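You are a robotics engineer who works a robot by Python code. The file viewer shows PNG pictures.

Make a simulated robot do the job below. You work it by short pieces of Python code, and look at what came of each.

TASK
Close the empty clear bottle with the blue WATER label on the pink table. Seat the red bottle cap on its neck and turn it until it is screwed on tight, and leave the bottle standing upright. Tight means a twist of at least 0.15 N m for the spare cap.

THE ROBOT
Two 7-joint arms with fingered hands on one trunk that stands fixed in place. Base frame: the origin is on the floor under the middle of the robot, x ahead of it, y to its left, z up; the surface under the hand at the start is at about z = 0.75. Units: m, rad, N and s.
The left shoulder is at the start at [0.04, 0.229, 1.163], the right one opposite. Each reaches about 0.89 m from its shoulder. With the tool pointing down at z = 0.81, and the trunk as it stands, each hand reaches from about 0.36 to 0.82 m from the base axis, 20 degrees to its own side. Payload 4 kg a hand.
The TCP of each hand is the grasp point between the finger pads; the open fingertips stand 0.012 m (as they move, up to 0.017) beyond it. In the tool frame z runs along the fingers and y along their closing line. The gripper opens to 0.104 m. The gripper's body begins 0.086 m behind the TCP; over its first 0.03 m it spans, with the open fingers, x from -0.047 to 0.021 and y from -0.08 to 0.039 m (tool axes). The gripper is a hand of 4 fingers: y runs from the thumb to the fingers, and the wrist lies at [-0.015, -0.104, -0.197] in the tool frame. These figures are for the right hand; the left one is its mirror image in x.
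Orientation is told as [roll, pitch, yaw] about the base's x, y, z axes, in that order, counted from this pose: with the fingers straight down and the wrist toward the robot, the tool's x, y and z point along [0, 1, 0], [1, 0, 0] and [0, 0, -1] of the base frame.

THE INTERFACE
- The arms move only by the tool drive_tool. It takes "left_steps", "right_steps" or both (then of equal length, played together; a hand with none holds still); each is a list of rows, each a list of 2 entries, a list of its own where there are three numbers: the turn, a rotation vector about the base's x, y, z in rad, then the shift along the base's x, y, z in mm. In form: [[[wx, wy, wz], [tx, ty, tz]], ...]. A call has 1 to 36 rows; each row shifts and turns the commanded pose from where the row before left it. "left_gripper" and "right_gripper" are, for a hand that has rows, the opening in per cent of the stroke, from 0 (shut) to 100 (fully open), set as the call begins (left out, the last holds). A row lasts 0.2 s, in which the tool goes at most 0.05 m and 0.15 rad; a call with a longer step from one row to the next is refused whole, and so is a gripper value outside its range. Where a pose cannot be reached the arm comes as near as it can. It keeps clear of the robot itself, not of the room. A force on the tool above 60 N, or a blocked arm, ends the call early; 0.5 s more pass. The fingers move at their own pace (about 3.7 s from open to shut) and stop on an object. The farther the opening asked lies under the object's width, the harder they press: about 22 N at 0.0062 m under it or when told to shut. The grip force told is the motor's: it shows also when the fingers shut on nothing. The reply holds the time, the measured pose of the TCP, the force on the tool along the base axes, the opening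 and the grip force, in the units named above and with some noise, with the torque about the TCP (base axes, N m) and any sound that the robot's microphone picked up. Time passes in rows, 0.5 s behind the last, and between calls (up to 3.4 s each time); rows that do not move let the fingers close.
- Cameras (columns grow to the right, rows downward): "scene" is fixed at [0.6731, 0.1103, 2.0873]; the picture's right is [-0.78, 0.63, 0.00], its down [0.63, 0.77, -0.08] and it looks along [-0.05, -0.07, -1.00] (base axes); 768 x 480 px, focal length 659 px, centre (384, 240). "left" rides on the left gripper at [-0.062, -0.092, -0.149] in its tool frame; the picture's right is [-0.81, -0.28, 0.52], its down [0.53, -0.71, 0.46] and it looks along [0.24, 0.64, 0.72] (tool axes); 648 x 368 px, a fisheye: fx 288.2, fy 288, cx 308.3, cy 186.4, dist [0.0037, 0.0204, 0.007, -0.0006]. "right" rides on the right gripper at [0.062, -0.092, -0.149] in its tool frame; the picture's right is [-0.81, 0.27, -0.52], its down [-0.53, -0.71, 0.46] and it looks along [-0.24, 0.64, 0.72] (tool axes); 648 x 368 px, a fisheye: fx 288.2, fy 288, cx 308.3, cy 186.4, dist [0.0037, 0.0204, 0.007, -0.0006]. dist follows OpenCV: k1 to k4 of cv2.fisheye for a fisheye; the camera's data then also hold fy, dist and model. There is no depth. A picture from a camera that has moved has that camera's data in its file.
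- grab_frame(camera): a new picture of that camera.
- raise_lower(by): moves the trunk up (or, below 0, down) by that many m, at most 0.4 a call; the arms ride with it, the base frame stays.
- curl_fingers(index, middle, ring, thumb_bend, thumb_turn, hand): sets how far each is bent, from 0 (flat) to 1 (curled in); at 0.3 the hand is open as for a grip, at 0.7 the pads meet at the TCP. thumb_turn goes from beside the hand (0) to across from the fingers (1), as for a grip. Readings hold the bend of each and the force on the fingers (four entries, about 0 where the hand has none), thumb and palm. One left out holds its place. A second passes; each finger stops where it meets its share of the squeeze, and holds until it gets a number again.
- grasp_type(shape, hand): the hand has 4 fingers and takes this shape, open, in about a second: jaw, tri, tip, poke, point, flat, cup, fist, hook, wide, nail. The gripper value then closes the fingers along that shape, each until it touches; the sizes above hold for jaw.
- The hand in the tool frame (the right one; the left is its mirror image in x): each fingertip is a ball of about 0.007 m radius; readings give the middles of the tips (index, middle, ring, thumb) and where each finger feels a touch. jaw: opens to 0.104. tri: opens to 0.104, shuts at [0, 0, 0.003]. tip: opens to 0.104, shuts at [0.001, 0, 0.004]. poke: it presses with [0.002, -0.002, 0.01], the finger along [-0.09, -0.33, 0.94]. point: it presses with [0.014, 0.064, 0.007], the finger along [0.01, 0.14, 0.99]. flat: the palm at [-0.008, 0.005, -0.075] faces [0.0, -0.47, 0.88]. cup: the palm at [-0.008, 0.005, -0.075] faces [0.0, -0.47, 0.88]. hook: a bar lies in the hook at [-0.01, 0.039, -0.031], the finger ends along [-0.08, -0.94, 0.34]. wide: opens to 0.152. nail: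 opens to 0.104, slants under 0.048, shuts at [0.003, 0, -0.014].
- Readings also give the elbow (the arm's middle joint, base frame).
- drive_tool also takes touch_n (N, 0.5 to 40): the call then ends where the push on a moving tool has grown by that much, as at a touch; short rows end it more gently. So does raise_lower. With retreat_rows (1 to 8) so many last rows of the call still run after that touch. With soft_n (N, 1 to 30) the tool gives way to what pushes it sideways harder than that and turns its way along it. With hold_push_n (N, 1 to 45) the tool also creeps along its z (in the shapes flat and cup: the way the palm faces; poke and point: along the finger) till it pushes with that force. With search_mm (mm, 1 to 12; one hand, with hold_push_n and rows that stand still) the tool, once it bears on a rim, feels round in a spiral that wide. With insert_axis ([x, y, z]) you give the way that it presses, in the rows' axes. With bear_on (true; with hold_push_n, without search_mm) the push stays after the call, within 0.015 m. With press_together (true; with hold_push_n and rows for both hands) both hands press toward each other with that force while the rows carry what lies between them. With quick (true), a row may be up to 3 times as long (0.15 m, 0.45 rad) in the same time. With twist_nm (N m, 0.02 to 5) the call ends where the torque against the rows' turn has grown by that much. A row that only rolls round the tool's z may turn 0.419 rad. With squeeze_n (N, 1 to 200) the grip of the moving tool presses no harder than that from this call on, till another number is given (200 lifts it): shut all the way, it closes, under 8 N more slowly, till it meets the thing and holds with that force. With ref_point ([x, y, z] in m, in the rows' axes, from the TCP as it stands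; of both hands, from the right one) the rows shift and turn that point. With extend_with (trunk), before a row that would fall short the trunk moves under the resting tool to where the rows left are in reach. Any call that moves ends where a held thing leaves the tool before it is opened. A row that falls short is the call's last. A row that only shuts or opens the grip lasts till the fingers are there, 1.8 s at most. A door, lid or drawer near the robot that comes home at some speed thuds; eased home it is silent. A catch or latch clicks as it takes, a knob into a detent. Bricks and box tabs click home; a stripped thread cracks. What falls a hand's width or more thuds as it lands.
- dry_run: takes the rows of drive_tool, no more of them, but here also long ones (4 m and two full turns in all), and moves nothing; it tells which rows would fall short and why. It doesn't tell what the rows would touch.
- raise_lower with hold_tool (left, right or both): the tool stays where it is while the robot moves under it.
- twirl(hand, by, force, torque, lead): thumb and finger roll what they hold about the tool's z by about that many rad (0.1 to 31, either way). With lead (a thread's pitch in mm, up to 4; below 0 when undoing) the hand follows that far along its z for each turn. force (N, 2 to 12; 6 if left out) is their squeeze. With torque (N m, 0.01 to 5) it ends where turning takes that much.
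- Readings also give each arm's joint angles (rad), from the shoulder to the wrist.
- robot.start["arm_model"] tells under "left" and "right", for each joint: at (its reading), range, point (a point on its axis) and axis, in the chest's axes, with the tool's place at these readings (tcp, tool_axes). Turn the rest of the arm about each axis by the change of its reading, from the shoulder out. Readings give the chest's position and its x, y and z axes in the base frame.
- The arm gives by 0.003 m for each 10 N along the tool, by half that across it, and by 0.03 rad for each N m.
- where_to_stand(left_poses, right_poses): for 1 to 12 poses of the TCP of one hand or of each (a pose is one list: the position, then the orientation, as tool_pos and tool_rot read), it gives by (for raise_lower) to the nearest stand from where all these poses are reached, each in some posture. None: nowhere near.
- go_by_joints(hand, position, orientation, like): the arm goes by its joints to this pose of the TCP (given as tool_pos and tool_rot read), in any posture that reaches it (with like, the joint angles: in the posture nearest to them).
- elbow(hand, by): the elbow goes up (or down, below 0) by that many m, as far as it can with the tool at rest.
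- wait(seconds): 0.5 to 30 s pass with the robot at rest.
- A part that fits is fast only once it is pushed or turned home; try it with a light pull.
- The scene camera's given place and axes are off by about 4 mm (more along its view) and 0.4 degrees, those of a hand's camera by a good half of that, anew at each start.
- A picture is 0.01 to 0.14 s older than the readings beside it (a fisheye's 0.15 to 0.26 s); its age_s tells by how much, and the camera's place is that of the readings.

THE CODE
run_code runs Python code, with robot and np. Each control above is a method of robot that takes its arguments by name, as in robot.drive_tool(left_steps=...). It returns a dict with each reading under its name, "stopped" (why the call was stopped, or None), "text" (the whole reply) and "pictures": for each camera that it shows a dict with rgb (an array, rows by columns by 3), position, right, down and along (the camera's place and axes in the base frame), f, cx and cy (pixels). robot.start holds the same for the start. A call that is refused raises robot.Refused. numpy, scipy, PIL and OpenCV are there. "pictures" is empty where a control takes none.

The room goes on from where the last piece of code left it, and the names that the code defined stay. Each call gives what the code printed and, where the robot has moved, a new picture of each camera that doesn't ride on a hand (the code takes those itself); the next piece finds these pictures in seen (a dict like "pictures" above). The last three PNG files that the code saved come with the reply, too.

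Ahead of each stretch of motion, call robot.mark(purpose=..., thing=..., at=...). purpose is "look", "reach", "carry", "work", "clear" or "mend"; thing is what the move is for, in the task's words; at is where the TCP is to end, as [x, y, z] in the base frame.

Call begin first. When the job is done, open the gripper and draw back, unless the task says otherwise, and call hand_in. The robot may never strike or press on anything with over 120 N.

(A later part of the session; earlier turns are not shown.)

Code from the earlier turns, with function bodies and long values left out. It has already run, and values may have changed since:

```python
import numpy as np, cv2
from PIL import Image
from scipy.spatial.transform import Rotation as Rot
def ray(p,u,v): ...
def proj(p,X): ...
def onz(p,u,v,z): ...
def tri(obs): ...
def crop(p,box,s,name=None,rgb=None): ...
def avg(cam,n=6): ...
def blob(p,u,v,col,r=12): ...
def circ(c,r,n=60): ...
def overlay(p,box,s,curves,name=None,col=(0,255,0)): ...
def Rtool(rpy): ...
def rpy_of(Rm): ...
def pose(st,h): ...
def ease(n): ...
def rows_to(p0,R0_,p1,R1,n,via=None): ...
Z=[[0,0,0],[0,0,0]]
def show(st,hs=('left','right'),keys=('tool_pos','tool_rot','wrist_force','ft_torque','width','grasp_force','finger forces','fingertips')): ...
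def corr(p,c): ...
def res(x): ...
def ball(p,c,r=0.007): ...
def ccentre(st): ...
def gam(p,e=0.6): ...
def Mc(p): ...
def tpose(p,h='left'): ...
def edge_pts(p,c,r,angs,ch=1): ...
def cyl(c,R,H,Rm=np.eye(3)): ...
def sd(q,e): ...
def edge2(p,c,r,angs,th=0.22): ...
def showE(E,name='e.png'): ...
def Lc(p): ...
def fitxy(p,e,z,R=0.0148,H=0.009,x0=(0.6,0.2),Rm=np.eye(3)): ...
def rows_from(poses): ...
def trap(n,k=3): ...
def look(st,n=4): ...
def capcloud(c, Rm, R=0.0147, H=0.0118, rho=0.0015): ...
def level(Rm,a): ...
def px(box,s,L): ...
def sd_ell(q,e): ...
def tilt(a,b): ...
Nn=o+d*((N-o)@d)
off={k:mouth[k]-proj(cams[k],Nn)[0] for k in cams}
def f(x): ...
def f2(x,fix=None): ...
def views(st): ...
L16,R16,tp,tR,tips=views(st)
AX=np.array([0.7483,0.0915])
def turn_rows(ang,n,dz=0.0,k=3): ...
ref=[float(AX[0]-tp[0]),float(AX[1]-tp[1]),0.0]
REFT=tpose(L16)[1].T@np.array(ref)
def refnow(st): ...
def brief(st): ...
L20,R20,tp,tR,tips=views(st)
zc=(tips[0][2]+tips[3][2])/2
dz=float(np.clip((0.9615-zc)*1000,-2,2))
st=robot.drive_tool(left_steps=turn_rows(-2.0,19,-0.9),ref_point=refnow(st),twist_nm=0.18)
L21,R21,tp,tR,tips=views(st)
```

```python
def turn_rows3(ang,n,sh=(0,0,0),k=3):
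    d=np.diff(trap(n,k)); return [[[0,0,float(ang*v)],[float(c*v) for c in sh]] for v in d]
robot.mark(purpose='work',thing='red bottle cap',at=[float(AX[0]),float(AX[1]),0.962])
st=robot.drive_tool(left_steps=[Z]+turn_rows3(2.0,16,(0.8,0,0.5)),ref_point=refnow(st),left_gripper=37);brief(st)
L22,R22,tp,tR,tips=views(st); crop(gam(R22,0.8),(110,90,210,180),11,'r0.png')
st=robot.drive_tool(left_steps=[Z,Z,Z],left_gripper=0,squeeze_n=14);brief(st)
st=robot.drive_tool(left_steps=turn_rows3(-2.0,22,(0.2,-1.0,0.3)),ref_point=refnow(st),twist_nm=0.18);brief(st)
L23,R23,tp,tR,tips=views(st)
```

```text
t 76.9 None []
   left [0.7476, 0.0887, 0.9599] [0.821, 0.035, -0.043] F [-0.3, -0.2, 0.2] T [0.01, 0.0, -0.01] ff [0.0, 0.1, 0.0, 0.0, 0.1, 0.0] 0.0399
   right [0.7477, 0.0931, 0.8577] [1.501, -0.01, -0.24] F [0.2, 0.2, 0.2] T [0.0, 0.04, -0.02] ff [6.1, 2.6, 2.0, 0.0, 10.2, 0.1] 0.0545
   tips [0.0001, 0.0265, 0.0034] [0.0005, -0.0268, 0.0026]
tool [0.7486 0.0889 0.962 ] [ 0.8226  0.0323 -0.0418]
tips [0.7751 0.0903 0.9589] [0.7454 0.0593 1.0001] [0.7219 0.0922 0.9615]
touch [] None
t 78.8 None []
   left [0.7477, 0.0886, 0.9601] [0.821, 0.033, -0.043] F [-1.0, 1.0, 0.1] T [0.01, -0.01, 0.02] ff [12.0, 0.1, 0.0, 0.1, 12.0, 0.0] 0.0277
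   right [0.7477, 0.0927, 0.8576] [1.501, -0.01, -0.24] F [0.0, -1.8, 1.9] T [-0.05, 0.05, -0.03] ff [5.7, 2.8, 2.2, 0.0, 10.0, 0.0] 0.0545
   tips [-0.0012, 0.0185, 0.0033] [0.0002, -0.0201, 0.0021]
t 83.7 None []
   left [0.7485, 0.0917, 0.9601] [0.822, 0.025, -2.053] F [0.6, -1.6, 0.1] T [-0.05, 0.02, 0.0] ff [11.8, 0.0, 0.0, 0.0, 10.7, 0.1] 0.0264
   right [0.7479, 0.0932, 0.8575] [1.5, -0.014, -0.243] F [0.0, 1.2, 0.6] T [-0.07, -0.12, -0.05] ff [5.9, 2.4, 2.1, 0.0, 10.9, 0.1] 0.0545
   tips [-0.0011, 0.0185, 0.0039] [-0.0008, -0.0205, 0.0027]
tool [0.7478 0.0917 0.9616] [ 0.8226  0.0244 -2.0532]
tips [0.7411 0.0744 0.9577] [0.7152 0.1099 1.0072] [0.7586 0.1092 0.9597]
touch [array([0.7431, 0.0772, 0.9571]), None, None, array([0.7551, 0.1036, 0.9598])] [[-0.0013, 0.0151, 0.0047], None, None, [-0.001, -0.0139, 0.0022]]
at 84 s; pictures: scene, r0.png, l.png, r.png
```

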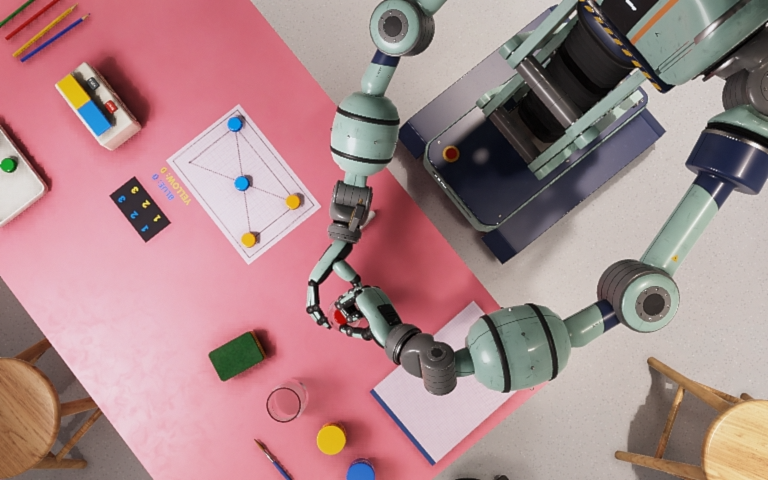

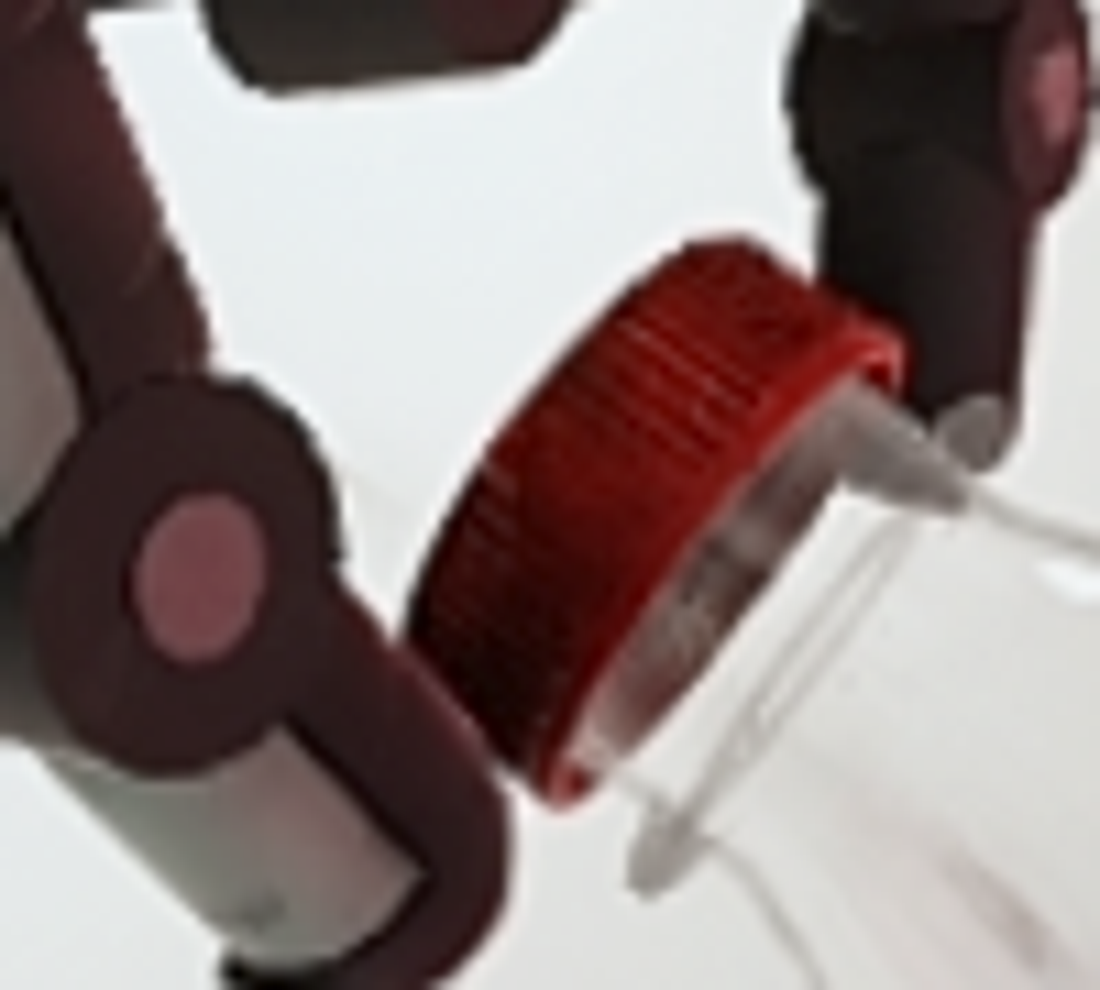

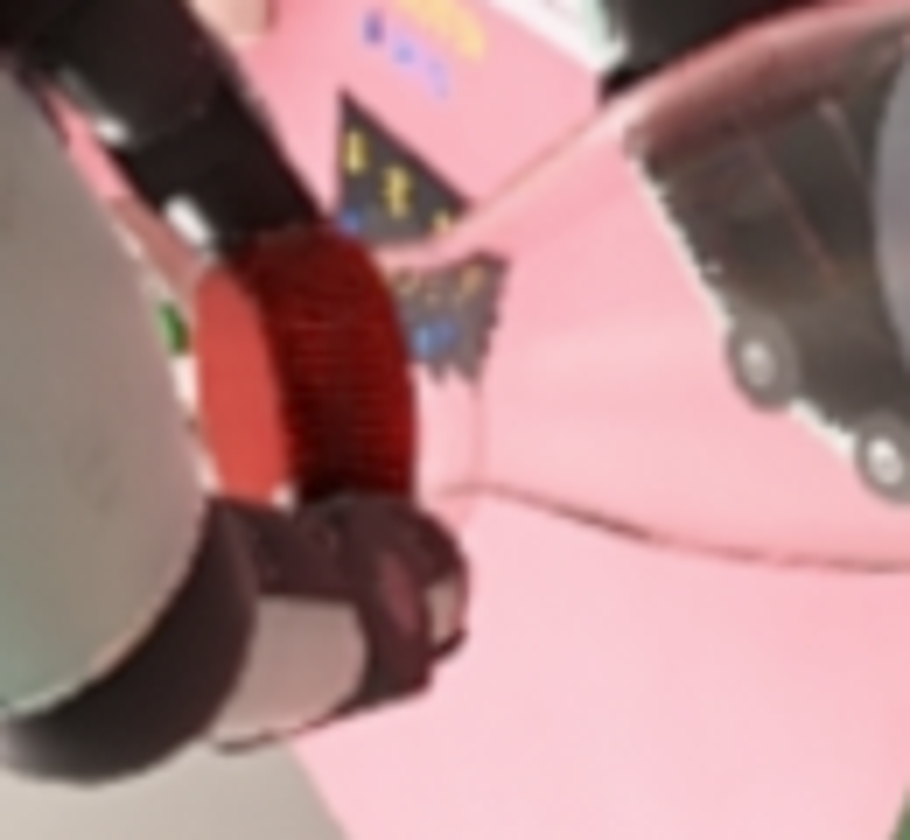

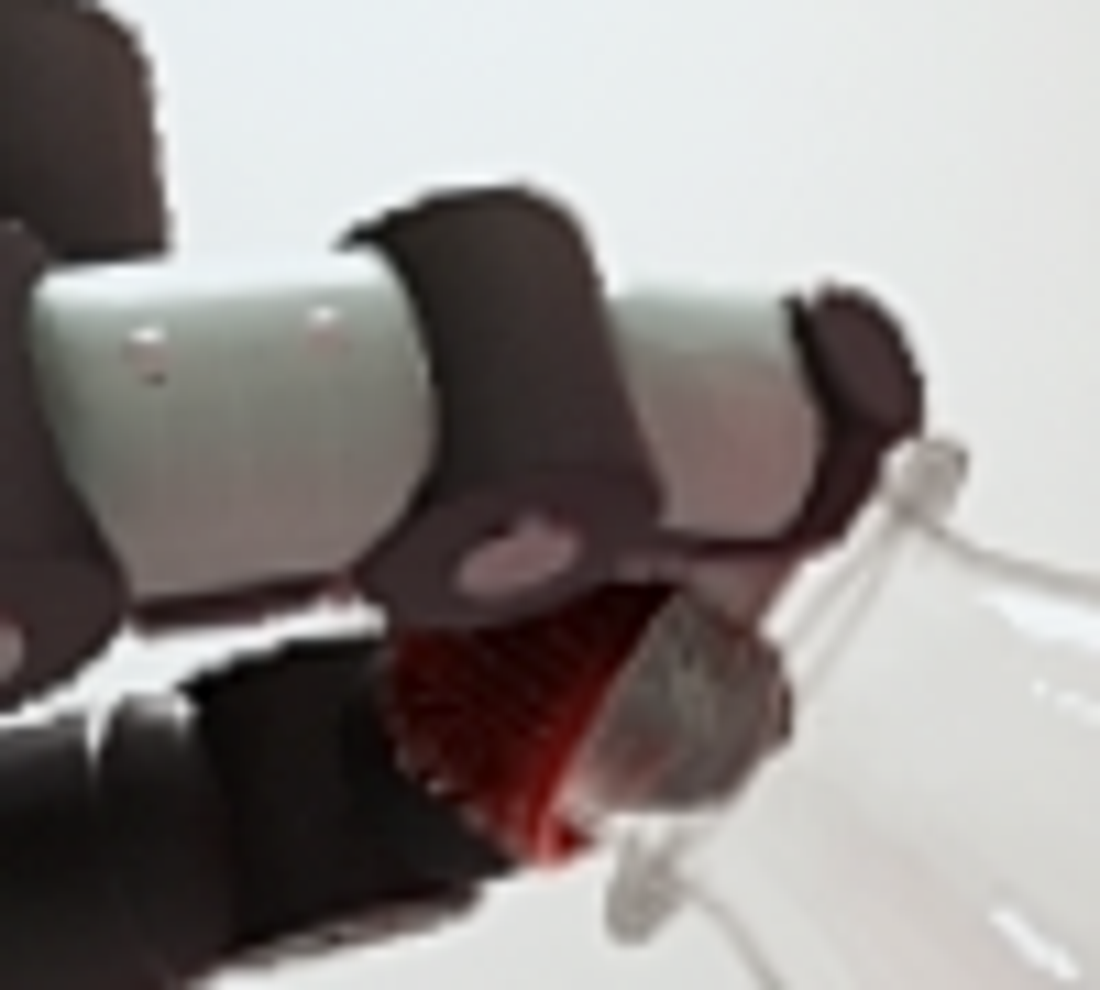

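```python
robot.mark(purpose='work',thing='red bottle cap',at=[float(AX[0]),float(AX[1]),0.961])
st=robot.drive_tool(left_steps=[Z]+turn_rows3(2.0,16,(-0.6,1.0,0.2)),ref_point=refnow(st),left_gripper=37);brief(st)
L24,R24,tp,tR,tips=views(st); crop(gam(R24,0.8),(110,90,210,180),11,'r0.png')
st=robot.drive_tool(left_steps=[Z,Z,Z],left_gripper=0,squeeze_n=16);brief(st)
st=robot.drive_tool(left_steps=turn_rows3(-2.0,24,(0.8,-1.5,-0.2)),ref_point=refnow(st),twist_nm=0.18);brief(st)
L25,R25,tp,tR,tips=views(st)
```

```text
t 88.5 None []
   left [0.7481, 0.0892, 0.9619] [0.823, 0.038, -0.039] F [0.9, -1.0, 0.6] T [-0.01, -0.03, 0.0] ff [0.0, 0.0, 0.1, 0.1, 0.0, 0.0] 0.0396
   right [0.7477, 0.0931, 0.8577] [1.497, -0.011, -0.239] F [0.1, -0.1, 1.5] T [-0.02, -0.05, 0.02] ff [6.1, 2.4, 2.1, 0.0, 10.2, 0.1] 0.0543
   tips [-0.0006, 0.0266, 0.0033] [0.0, -0.0264, 0.0029]
tool [0.7468 0.0889 0.9614] [ 0.8245  0.0372 -0.0384]
tips [0.7734 0.0899 0.9577] [0.7436 0.0598 1.0003] [0.7205 0.0921 0.9604]
touch [] None
t 90.4 None []
   left [0.7482, 0.0892, 0.962] [0.822, 0.032, -0.041] F [-0.1, 0.5, -0.1] T [0.03, -0.02, 0.06] ff [15.6, 0.0, 0.0, 0.0, 14.7, 0.1] 0.0238
   right [0.7478, 0.0926, 0.858] [1.499, -0.011, -0.241] F [-0.8, -2.0, 1.2] T [0.02, -0.03, -0.04] ff [5.0, 3.1, 1.7, 0.0, 10.1, 0.1] 0.0541
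   tips [-0.0013, 0.0187, 0.0039] [0.0004, -0.0194, 0.0027]
t 95.8 None []
   left [0.747, 0.091, 0.9606] [0.824, 0.024, -2.044] F [1.2, -0.6, 2.1] T [0.0, 0.02, 0.19] ff [16.6, 0.0, 0.0, 0.1, 14.4, 0.0] 0.0214
   right [0.7481, 0.0931, 0.8572] [1.499, -0.013, -0.248] F [-1.7, 1.1, 0.6] T [-0.06, -0.14, -0.2] ff [4.3, 2.4, 1.7, 0.0, 11.1, 0.0] 0.0543
   tips [-0.0011, 0.0198, 0.0045] [-0.0022, -0.0174, 0.0036]
tool [0.7474 0.0917 0.962 ] [ 0.8225  0.0244 -2.0454]
tips [0.7407 0.073  0.9577] [0.716  0.1103 1.0096] [0.7564 0.1068 0.9584]
touch [array([0.7433, 0.0769, 0.9581]), None, None, array([0.7538, 0.104 , 0.9588])] [[-0.0005, 0.0152, 0.0047], None, None, [-0.0026, -0.0138, 0.0025]]
at 96 s; pictures: scene, r0.png, l.png, r.png
```

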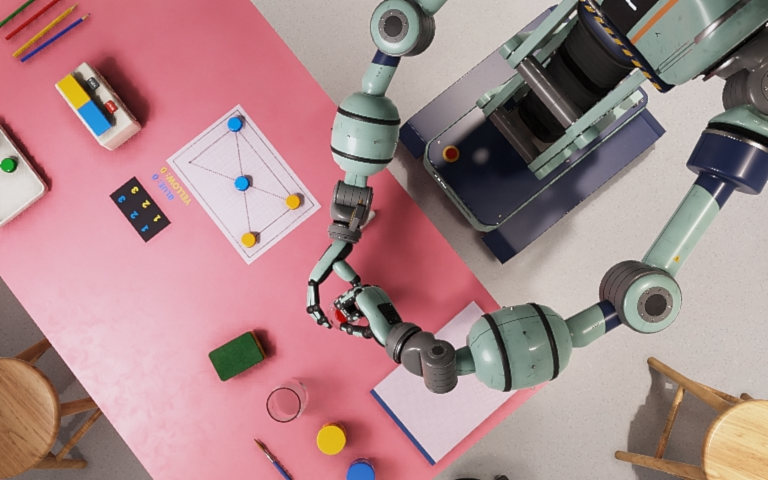

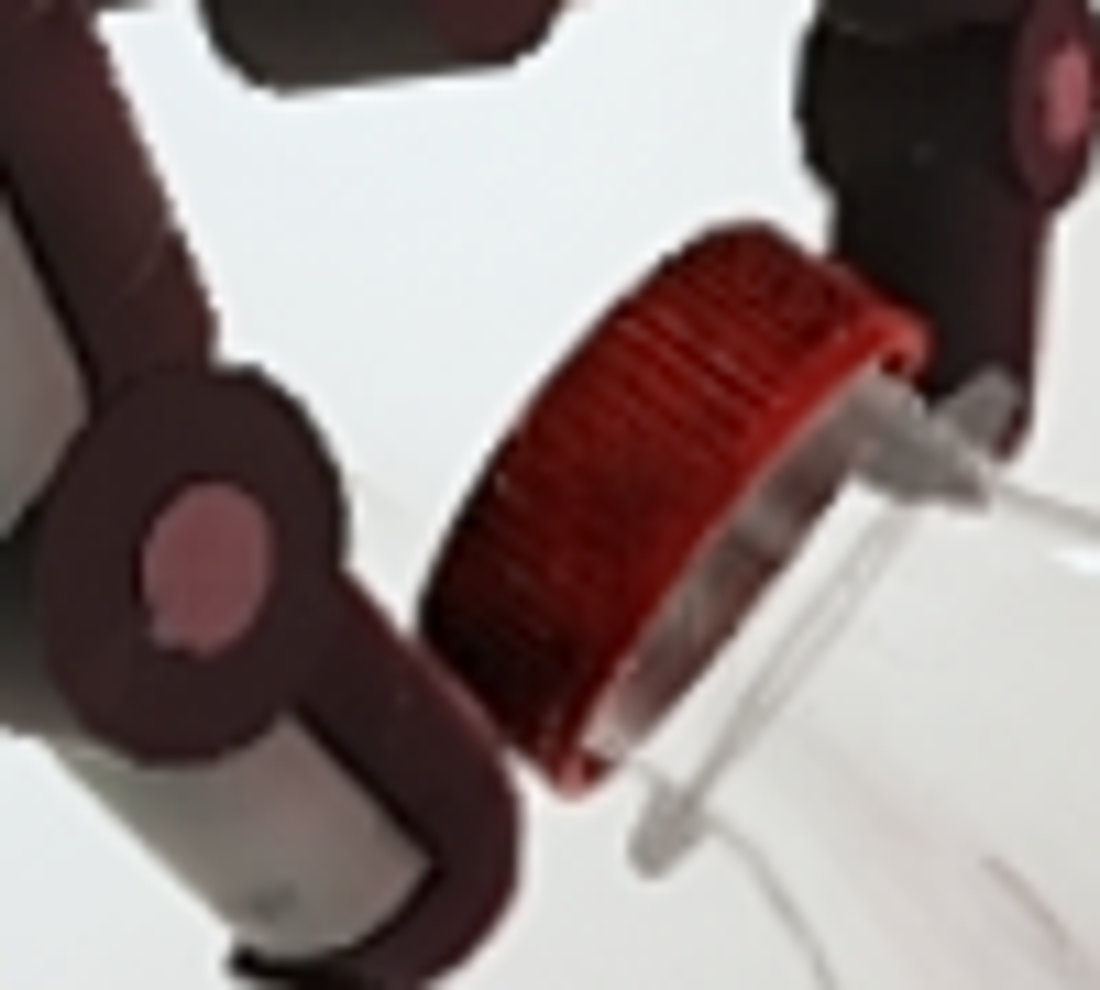

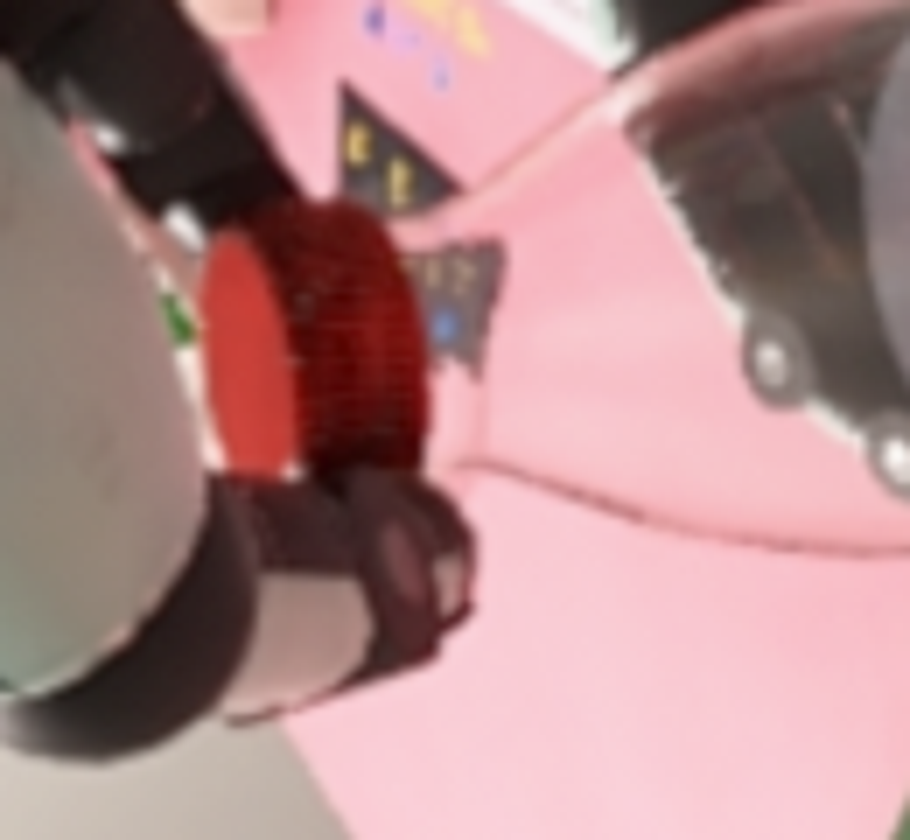

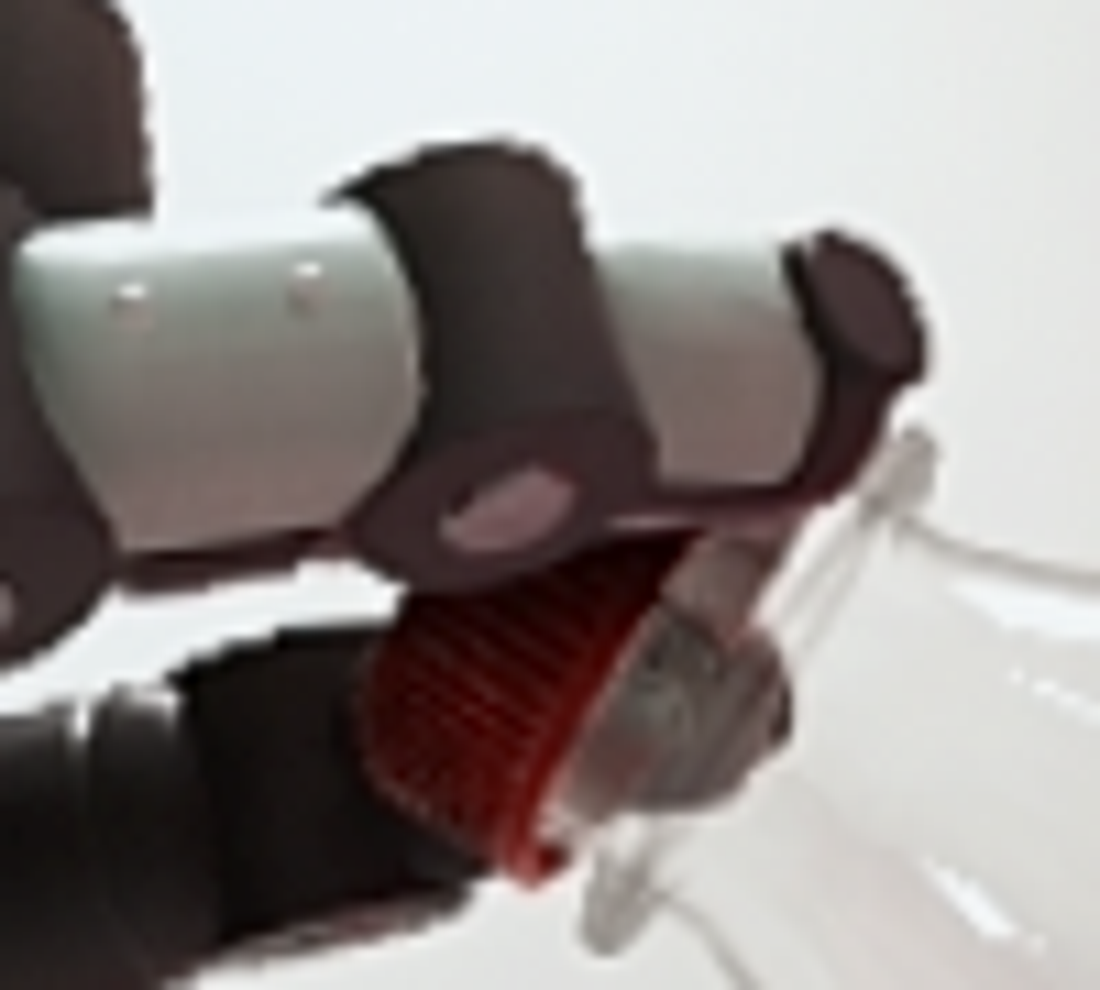

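```python
def tq(n=3):
    T=[]
    for i in range(n):
        s_=robot.wait(seconds=0.5); T.append([s_['left_ft_torque'][2],s_['right_ft_torque'][2]])
    T=np.array(T);print(T.T,'mean',T.mean(0));return s_
st=tq();brief(st);print(st['left_touch'])
R26=avg('right',4)
Image.fromarray(np.hstack([np.array(crop(gam(p,0.8),(240,170,360,310),5)) for p in (R16,R24,R26)])).save('e.png')
print(robot.dry_run(left_steps=[[[0,0,-0.03],[0,0,0]]]*12)['text'])
```

```text
[[ 0.24  0.15  0.18]
 [-0.23 -0.22 -0.22]] mean [ 0.19   -0.2233]
t 97.3 None []
   left [0.747, 0.0906, 0.9608] [0.823, 0.02, -2.044] F [3.0, -2.1, 1.9] T [-0.08, 0.02, 0.18] ff [18.2, 0.0, 0.1, 0.0, 15.2, 0.0] 0.0224
   right [0.7481, 0.0933, 0.8572] [1.499, -0.015, -0.248] F [-2.0, 1.3, 0.0] T [-0.04, -0.12, -0.22] ff [4.2, 2.4, 1.6, 0.0, 11.6, 0.0] 0.0541
   tips [-0.0026, 0.0201, 0.0055] [-0.0022, -0.0174, 0.0036]
[[-0.0033, 0.0163, 0.0034], None, None, [-0.0011, -0.0131, 0.0022]]
every row is in reach
left fingertips at the last pose, as now bent (base frame): [[0.734, 0.077, 0.955], [0.723, 0.12, 1.008], [0.728, 0.116, 1.024], [0.761, 0.103, 0.958]]
at 97 s; pictures: scene, e.png
```

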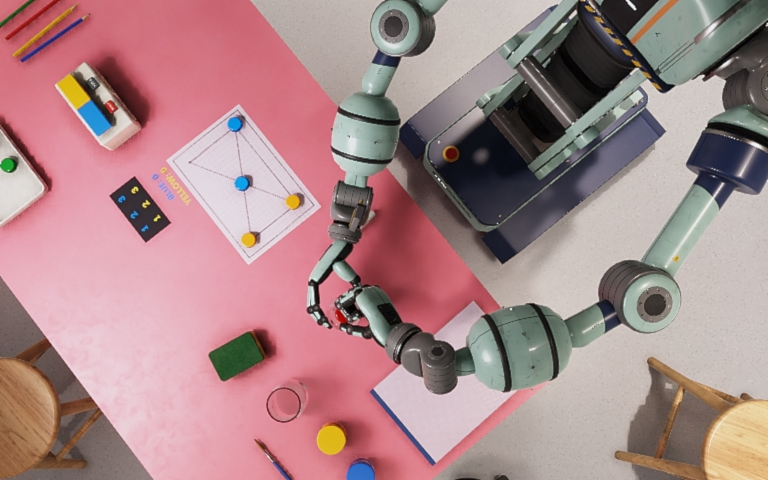

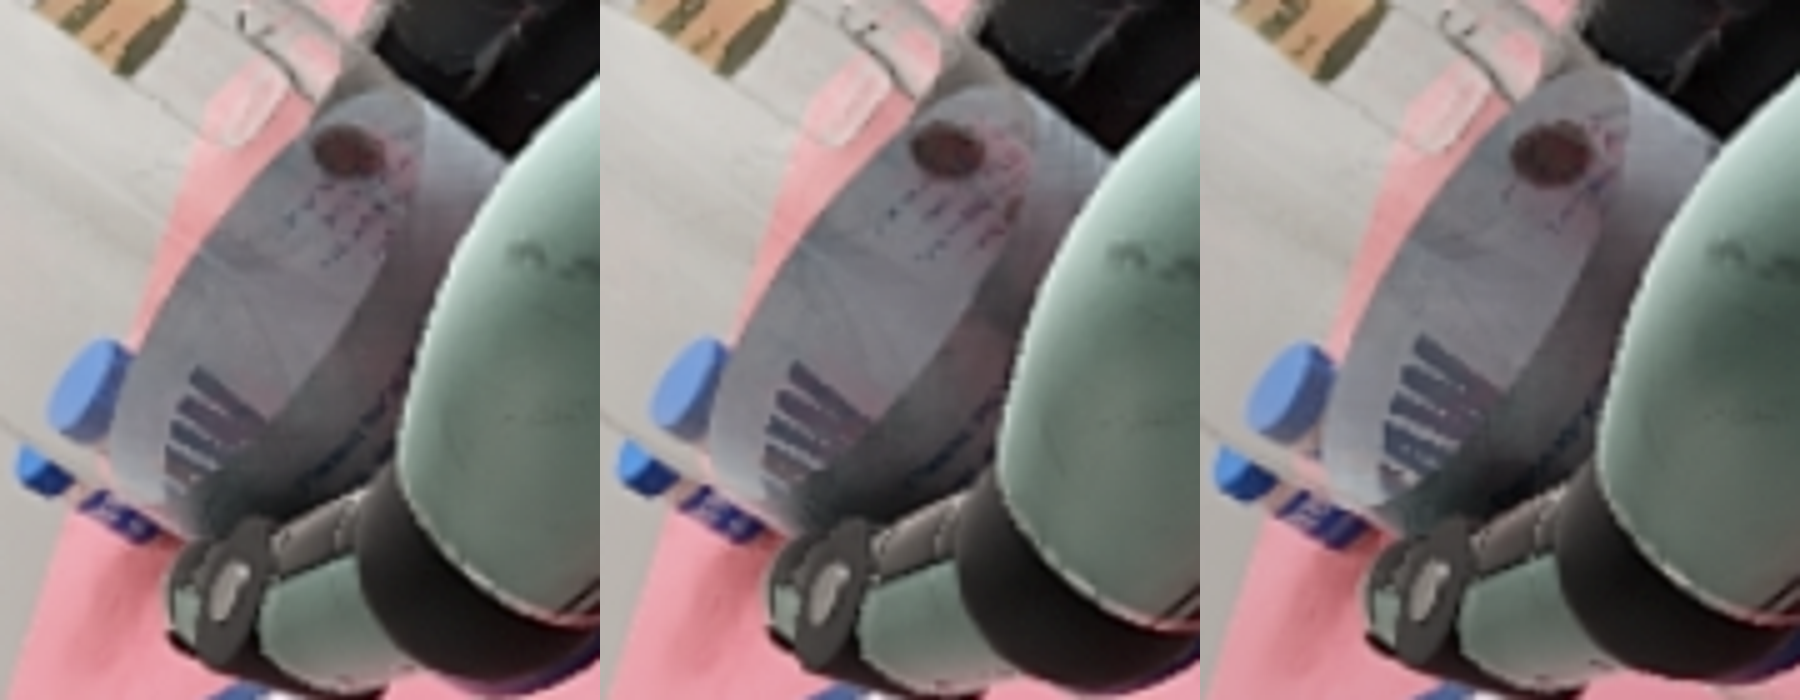

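```python
robot.mark(purpose='work',thing='red bottle cap',at=[float(AX[0]),float(AX[1]),0.961])
st=robot.drive_tool(left_steps=[[[0,0,-0.03],[0.1,-0.1,0]]]*5,ref_point=refnow(st),twist_nm=0.1);brief(st);print(st['left_touch'],st['right_touch'])
st=tq(1)
L27,R27,tp,tR,tips=views(st)
Image.fromarray(np.hstack([np.array(crop(gam(p,0.8),(240,170,450,350),4)) for p in (R16,R27)])).save('e.png')
```

```text
t 98.8 None []
   left [0.7479, 0.0911, 0.9615] [0.821, 0.025, -2.201] F [3.3, -3.0, 2.3] T [-0.11, 0.08, 0.07] ff [13.5, 0.0, 0.1, 0.0, 10.1, 0.0] 0.023
   right [0.7451, 0.0948, 0.8586] [1.5, -0.018, -0.244] F [-2.2, 3.7, -0.9] T [-0.03, -0.21, -0.05] ff [4.0, 2.3, 2.5, 0.0, 12.2, 0.0] 0.0537
   tips [-0.003, 0.0152, 0.003] [0.001, -0.016, 0.0023]
[[-0.005, 0.0124, 0.0021], None, None, [-0.0006, -0.0138, -0.0023]] [[0.0057, 0.0282, 0.0029], [-0.0107, 0.0283, 0.0032], [-0.0275, 0.031, -0.0008], [-0.0007, -0.0312, -0.0025]]
[[ 0.07]
 [-0.08]] mean [ 0.07 -0.08]
tool [0.7491 0.0913 0.9626] [ 0.82    0.0244 -2.2003]
tips [0.7403 0.079  0.9579] [0.721  0.1144 1.0102] [0.7605 0.1029 0.9621]
touch [array([0.74  , 0.0829, 0.9578]), None, None, array([0.7556, 0.1019, 0.9637])] [[-0.0049, 0.0123, 0.0013], None, None, [-0.0001, -0.0124, -0.0013]]
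at 99 s; pictures: scene, l.png, r.png, e.png
```

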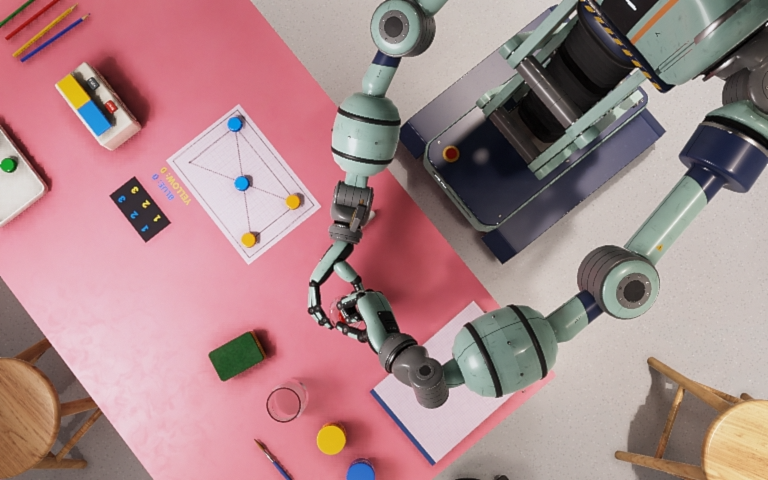

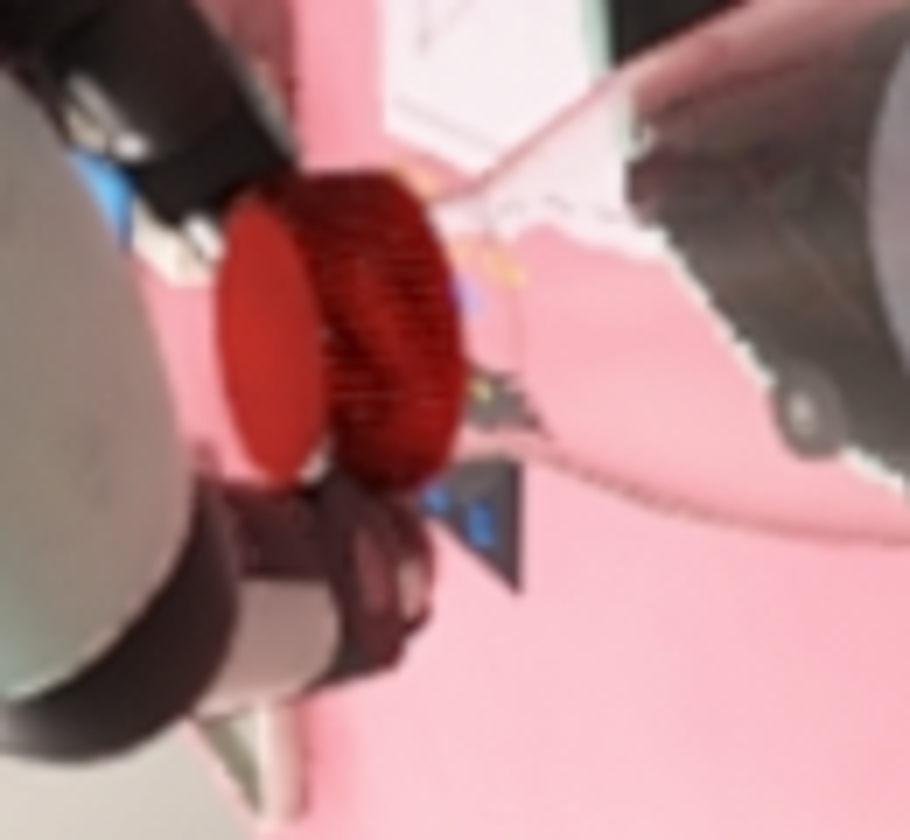

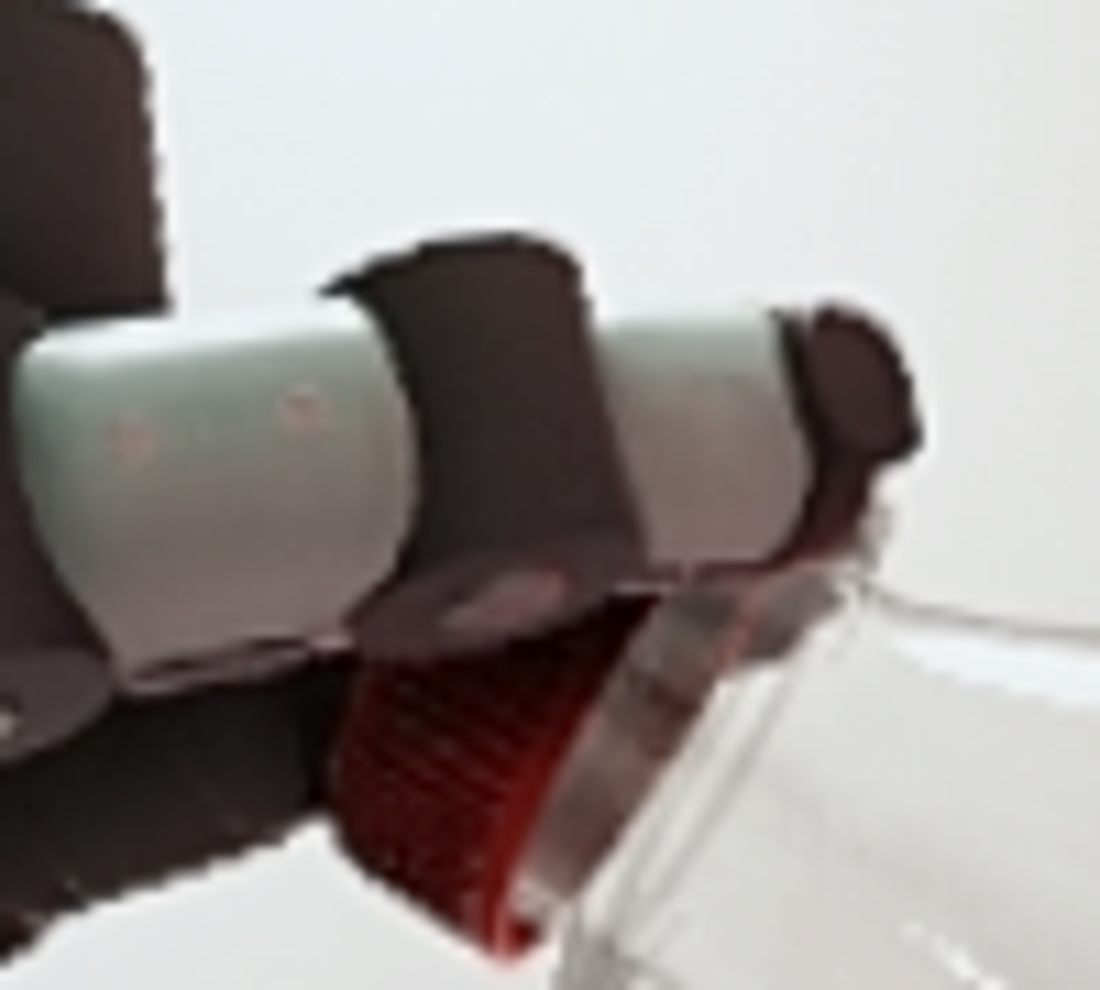

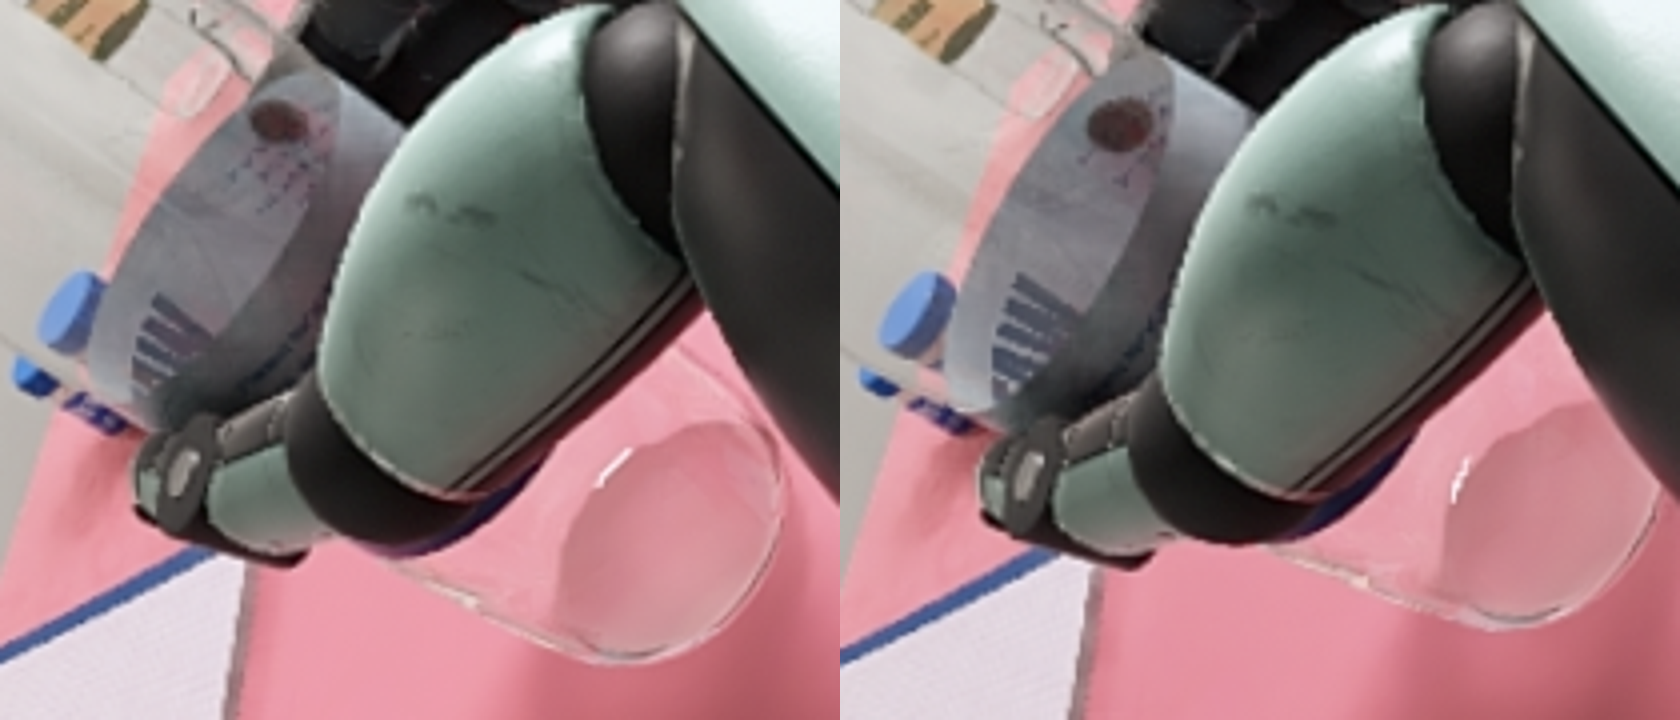

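```python
robot.mark(purpose='mend',thing='red bottle cap',at=[float(v) for v in tp])
st=robot.drive_tool(left_steps=[Z,Z],left_gripper=42);brief(st)
L28,R28,tp,tR,tips=views(st)
crop(gam(R28,0.8),(110,80,470,360),3,'r.png')
crop(gam(L28,0.8),(270,100,648,368),3,'l.png')
S28=avg('scene');crop(gam(S28,1.0),(320,290,370,340),16,'s2.png')
```

```text
t 101.3 None []
   left [0.7485, 0.0913, 0.962] [0.818, 0.03, -2.201] F [0.2, 0.0, 0.3] T [-0.01, 0.02, -0.01] ff [0.1, 0.0, 0.0, 0.0, 0.0, 0.1] 0.0454
   right [0.7468, 0.093, 0.8568] [1.498, -0.011, -0.24] F [-0.1, 0.9, 0.5] T [-0.01, 0.03, 0.01] ff [6.4, 2.9, 1.6, 0.0, 11.1, 0.0] 0.0502
   tips [-0.0001, 0.0295, 0.0042] [0.0003, -0.0299, 0.002]
tool [0.7481 0.0912 0.9618] [ 0.817   0.0274 -2.2008]
tips [0.7332 0.0657 0.9581] [0.7278 0.1101 1.0004] [0.7671 0.1144 0.9615]
touch [] None
at 101 s; pictures: scene, r.png, l.png, s2.png
```

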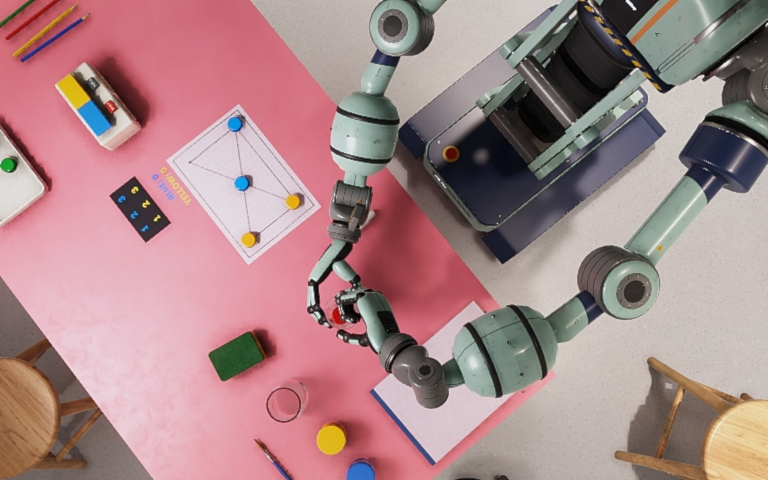

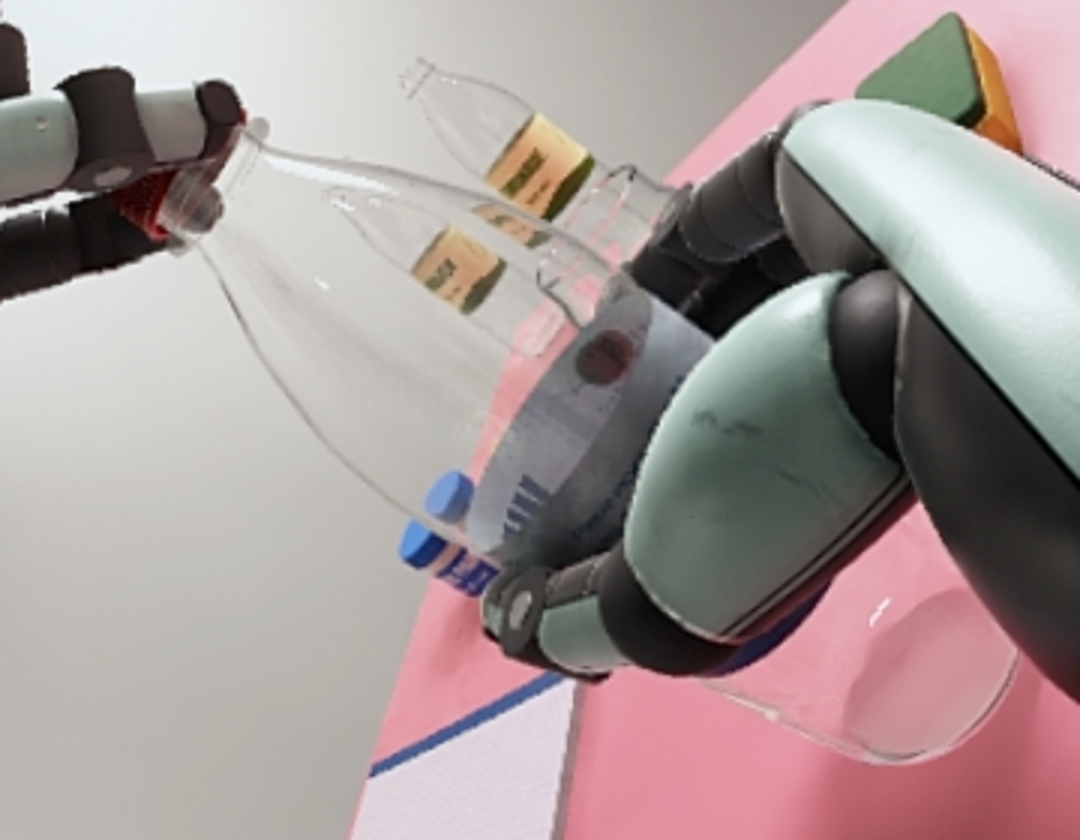

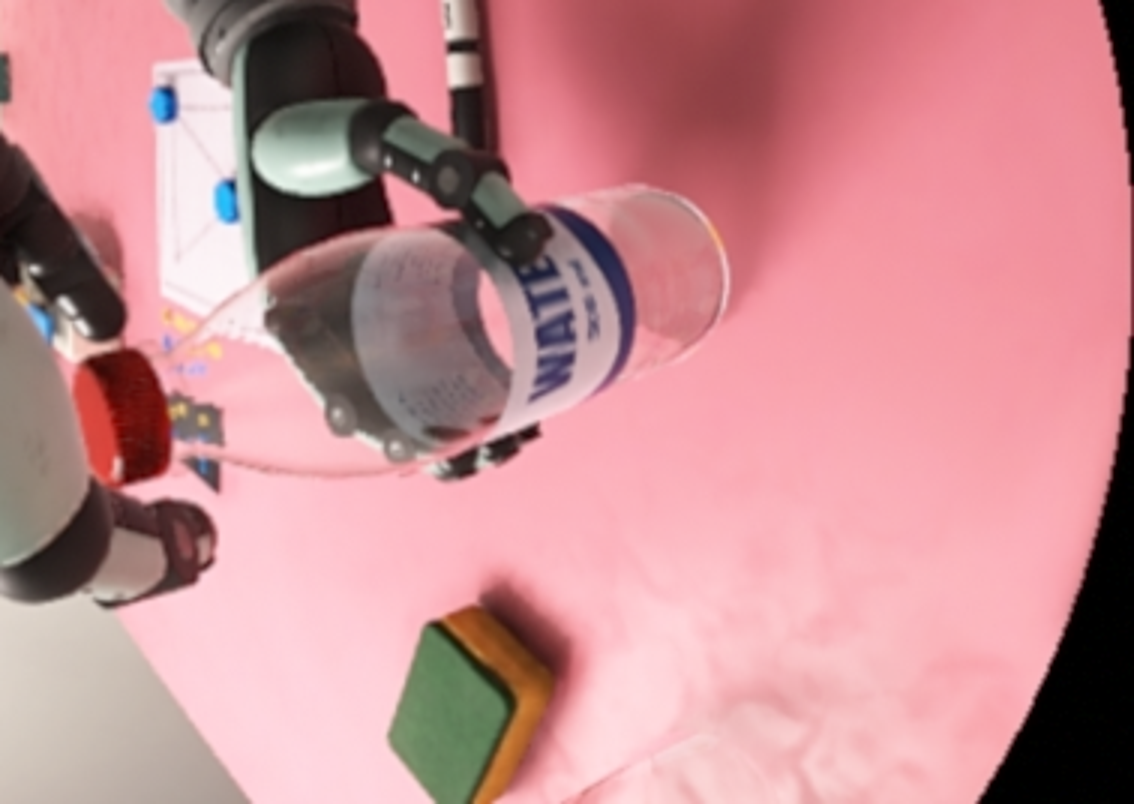

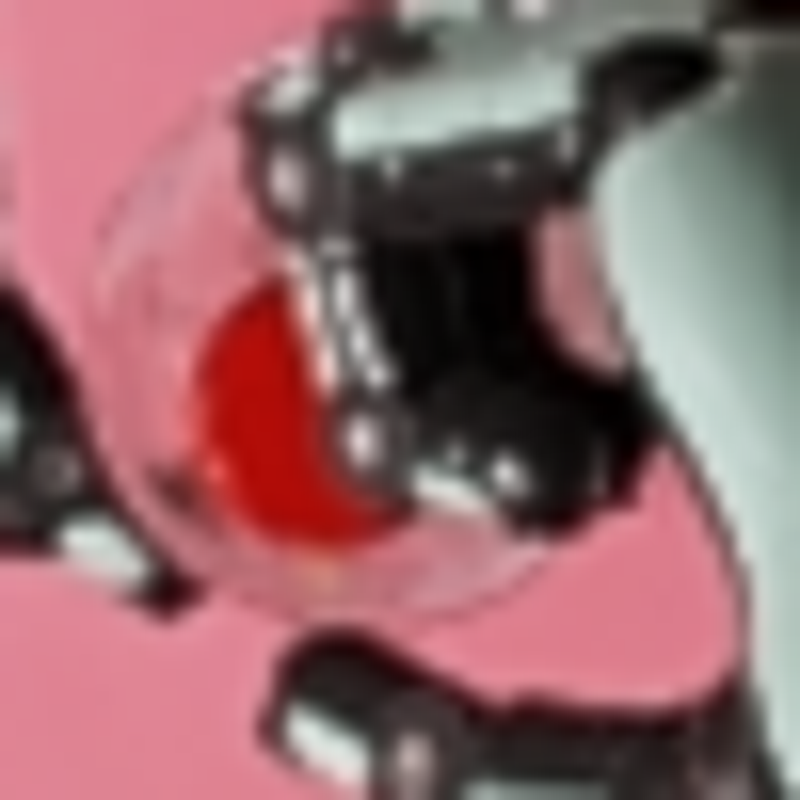

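```python
L29=avg('left',6);R29=avg('right',6)
def Rc_(p):
    g=dict(p);g['cx']+=off['r'][0];g['cy']+=off['r'][1];return g
def bottle_curves(top,base):
    a=(top-base)/np.linalg.norm(top-base); Rm=Rot.align_vectors([a],[[0,0,1.]])[0].as_matrix()
    return [circ([0,0,-d],r,40)@Rm.T+top for d,r in ((0.0145,0.0165),(0.0945,0.0312),(0.150,0.0312),(0.211,0.028))]+[capcloud(top-a*0.0097,Rm)[::6]]
print('base before',onz(R16,407,306,0.752),'now',onz(R29,420,304,0.752))
Image.fromarray(np.hstack([np.array(crop(gam(p,0.9),(360,255,465,345),7)) for p in (R16,R29)])).save('e.png')
top=Nn+[0.0007,-0.0017,0.001]; base=np.array([0.7482,0.0912,0.751])+onz(R29,420,304,0.752)-onz(R16,407,306,0.752)
print(top,base)
overlay(gam(Lc(L29),0.8),(280,140,530,280),6,bottle_curves(top,base),'l.png')
overlay(gam(R29,0.8),(110,80,470,360),4,bottle_curves(top,base),'r.png')
```

```text
base before [0.7419 0.0913 0.752 ] now [0.7395 0.0796 0.752 ]
[0.7489 0.0895 0.9646] [0.7457 0.0795 0.751 ]
at 101 s; pictures: e.png, l.png, r.png
```

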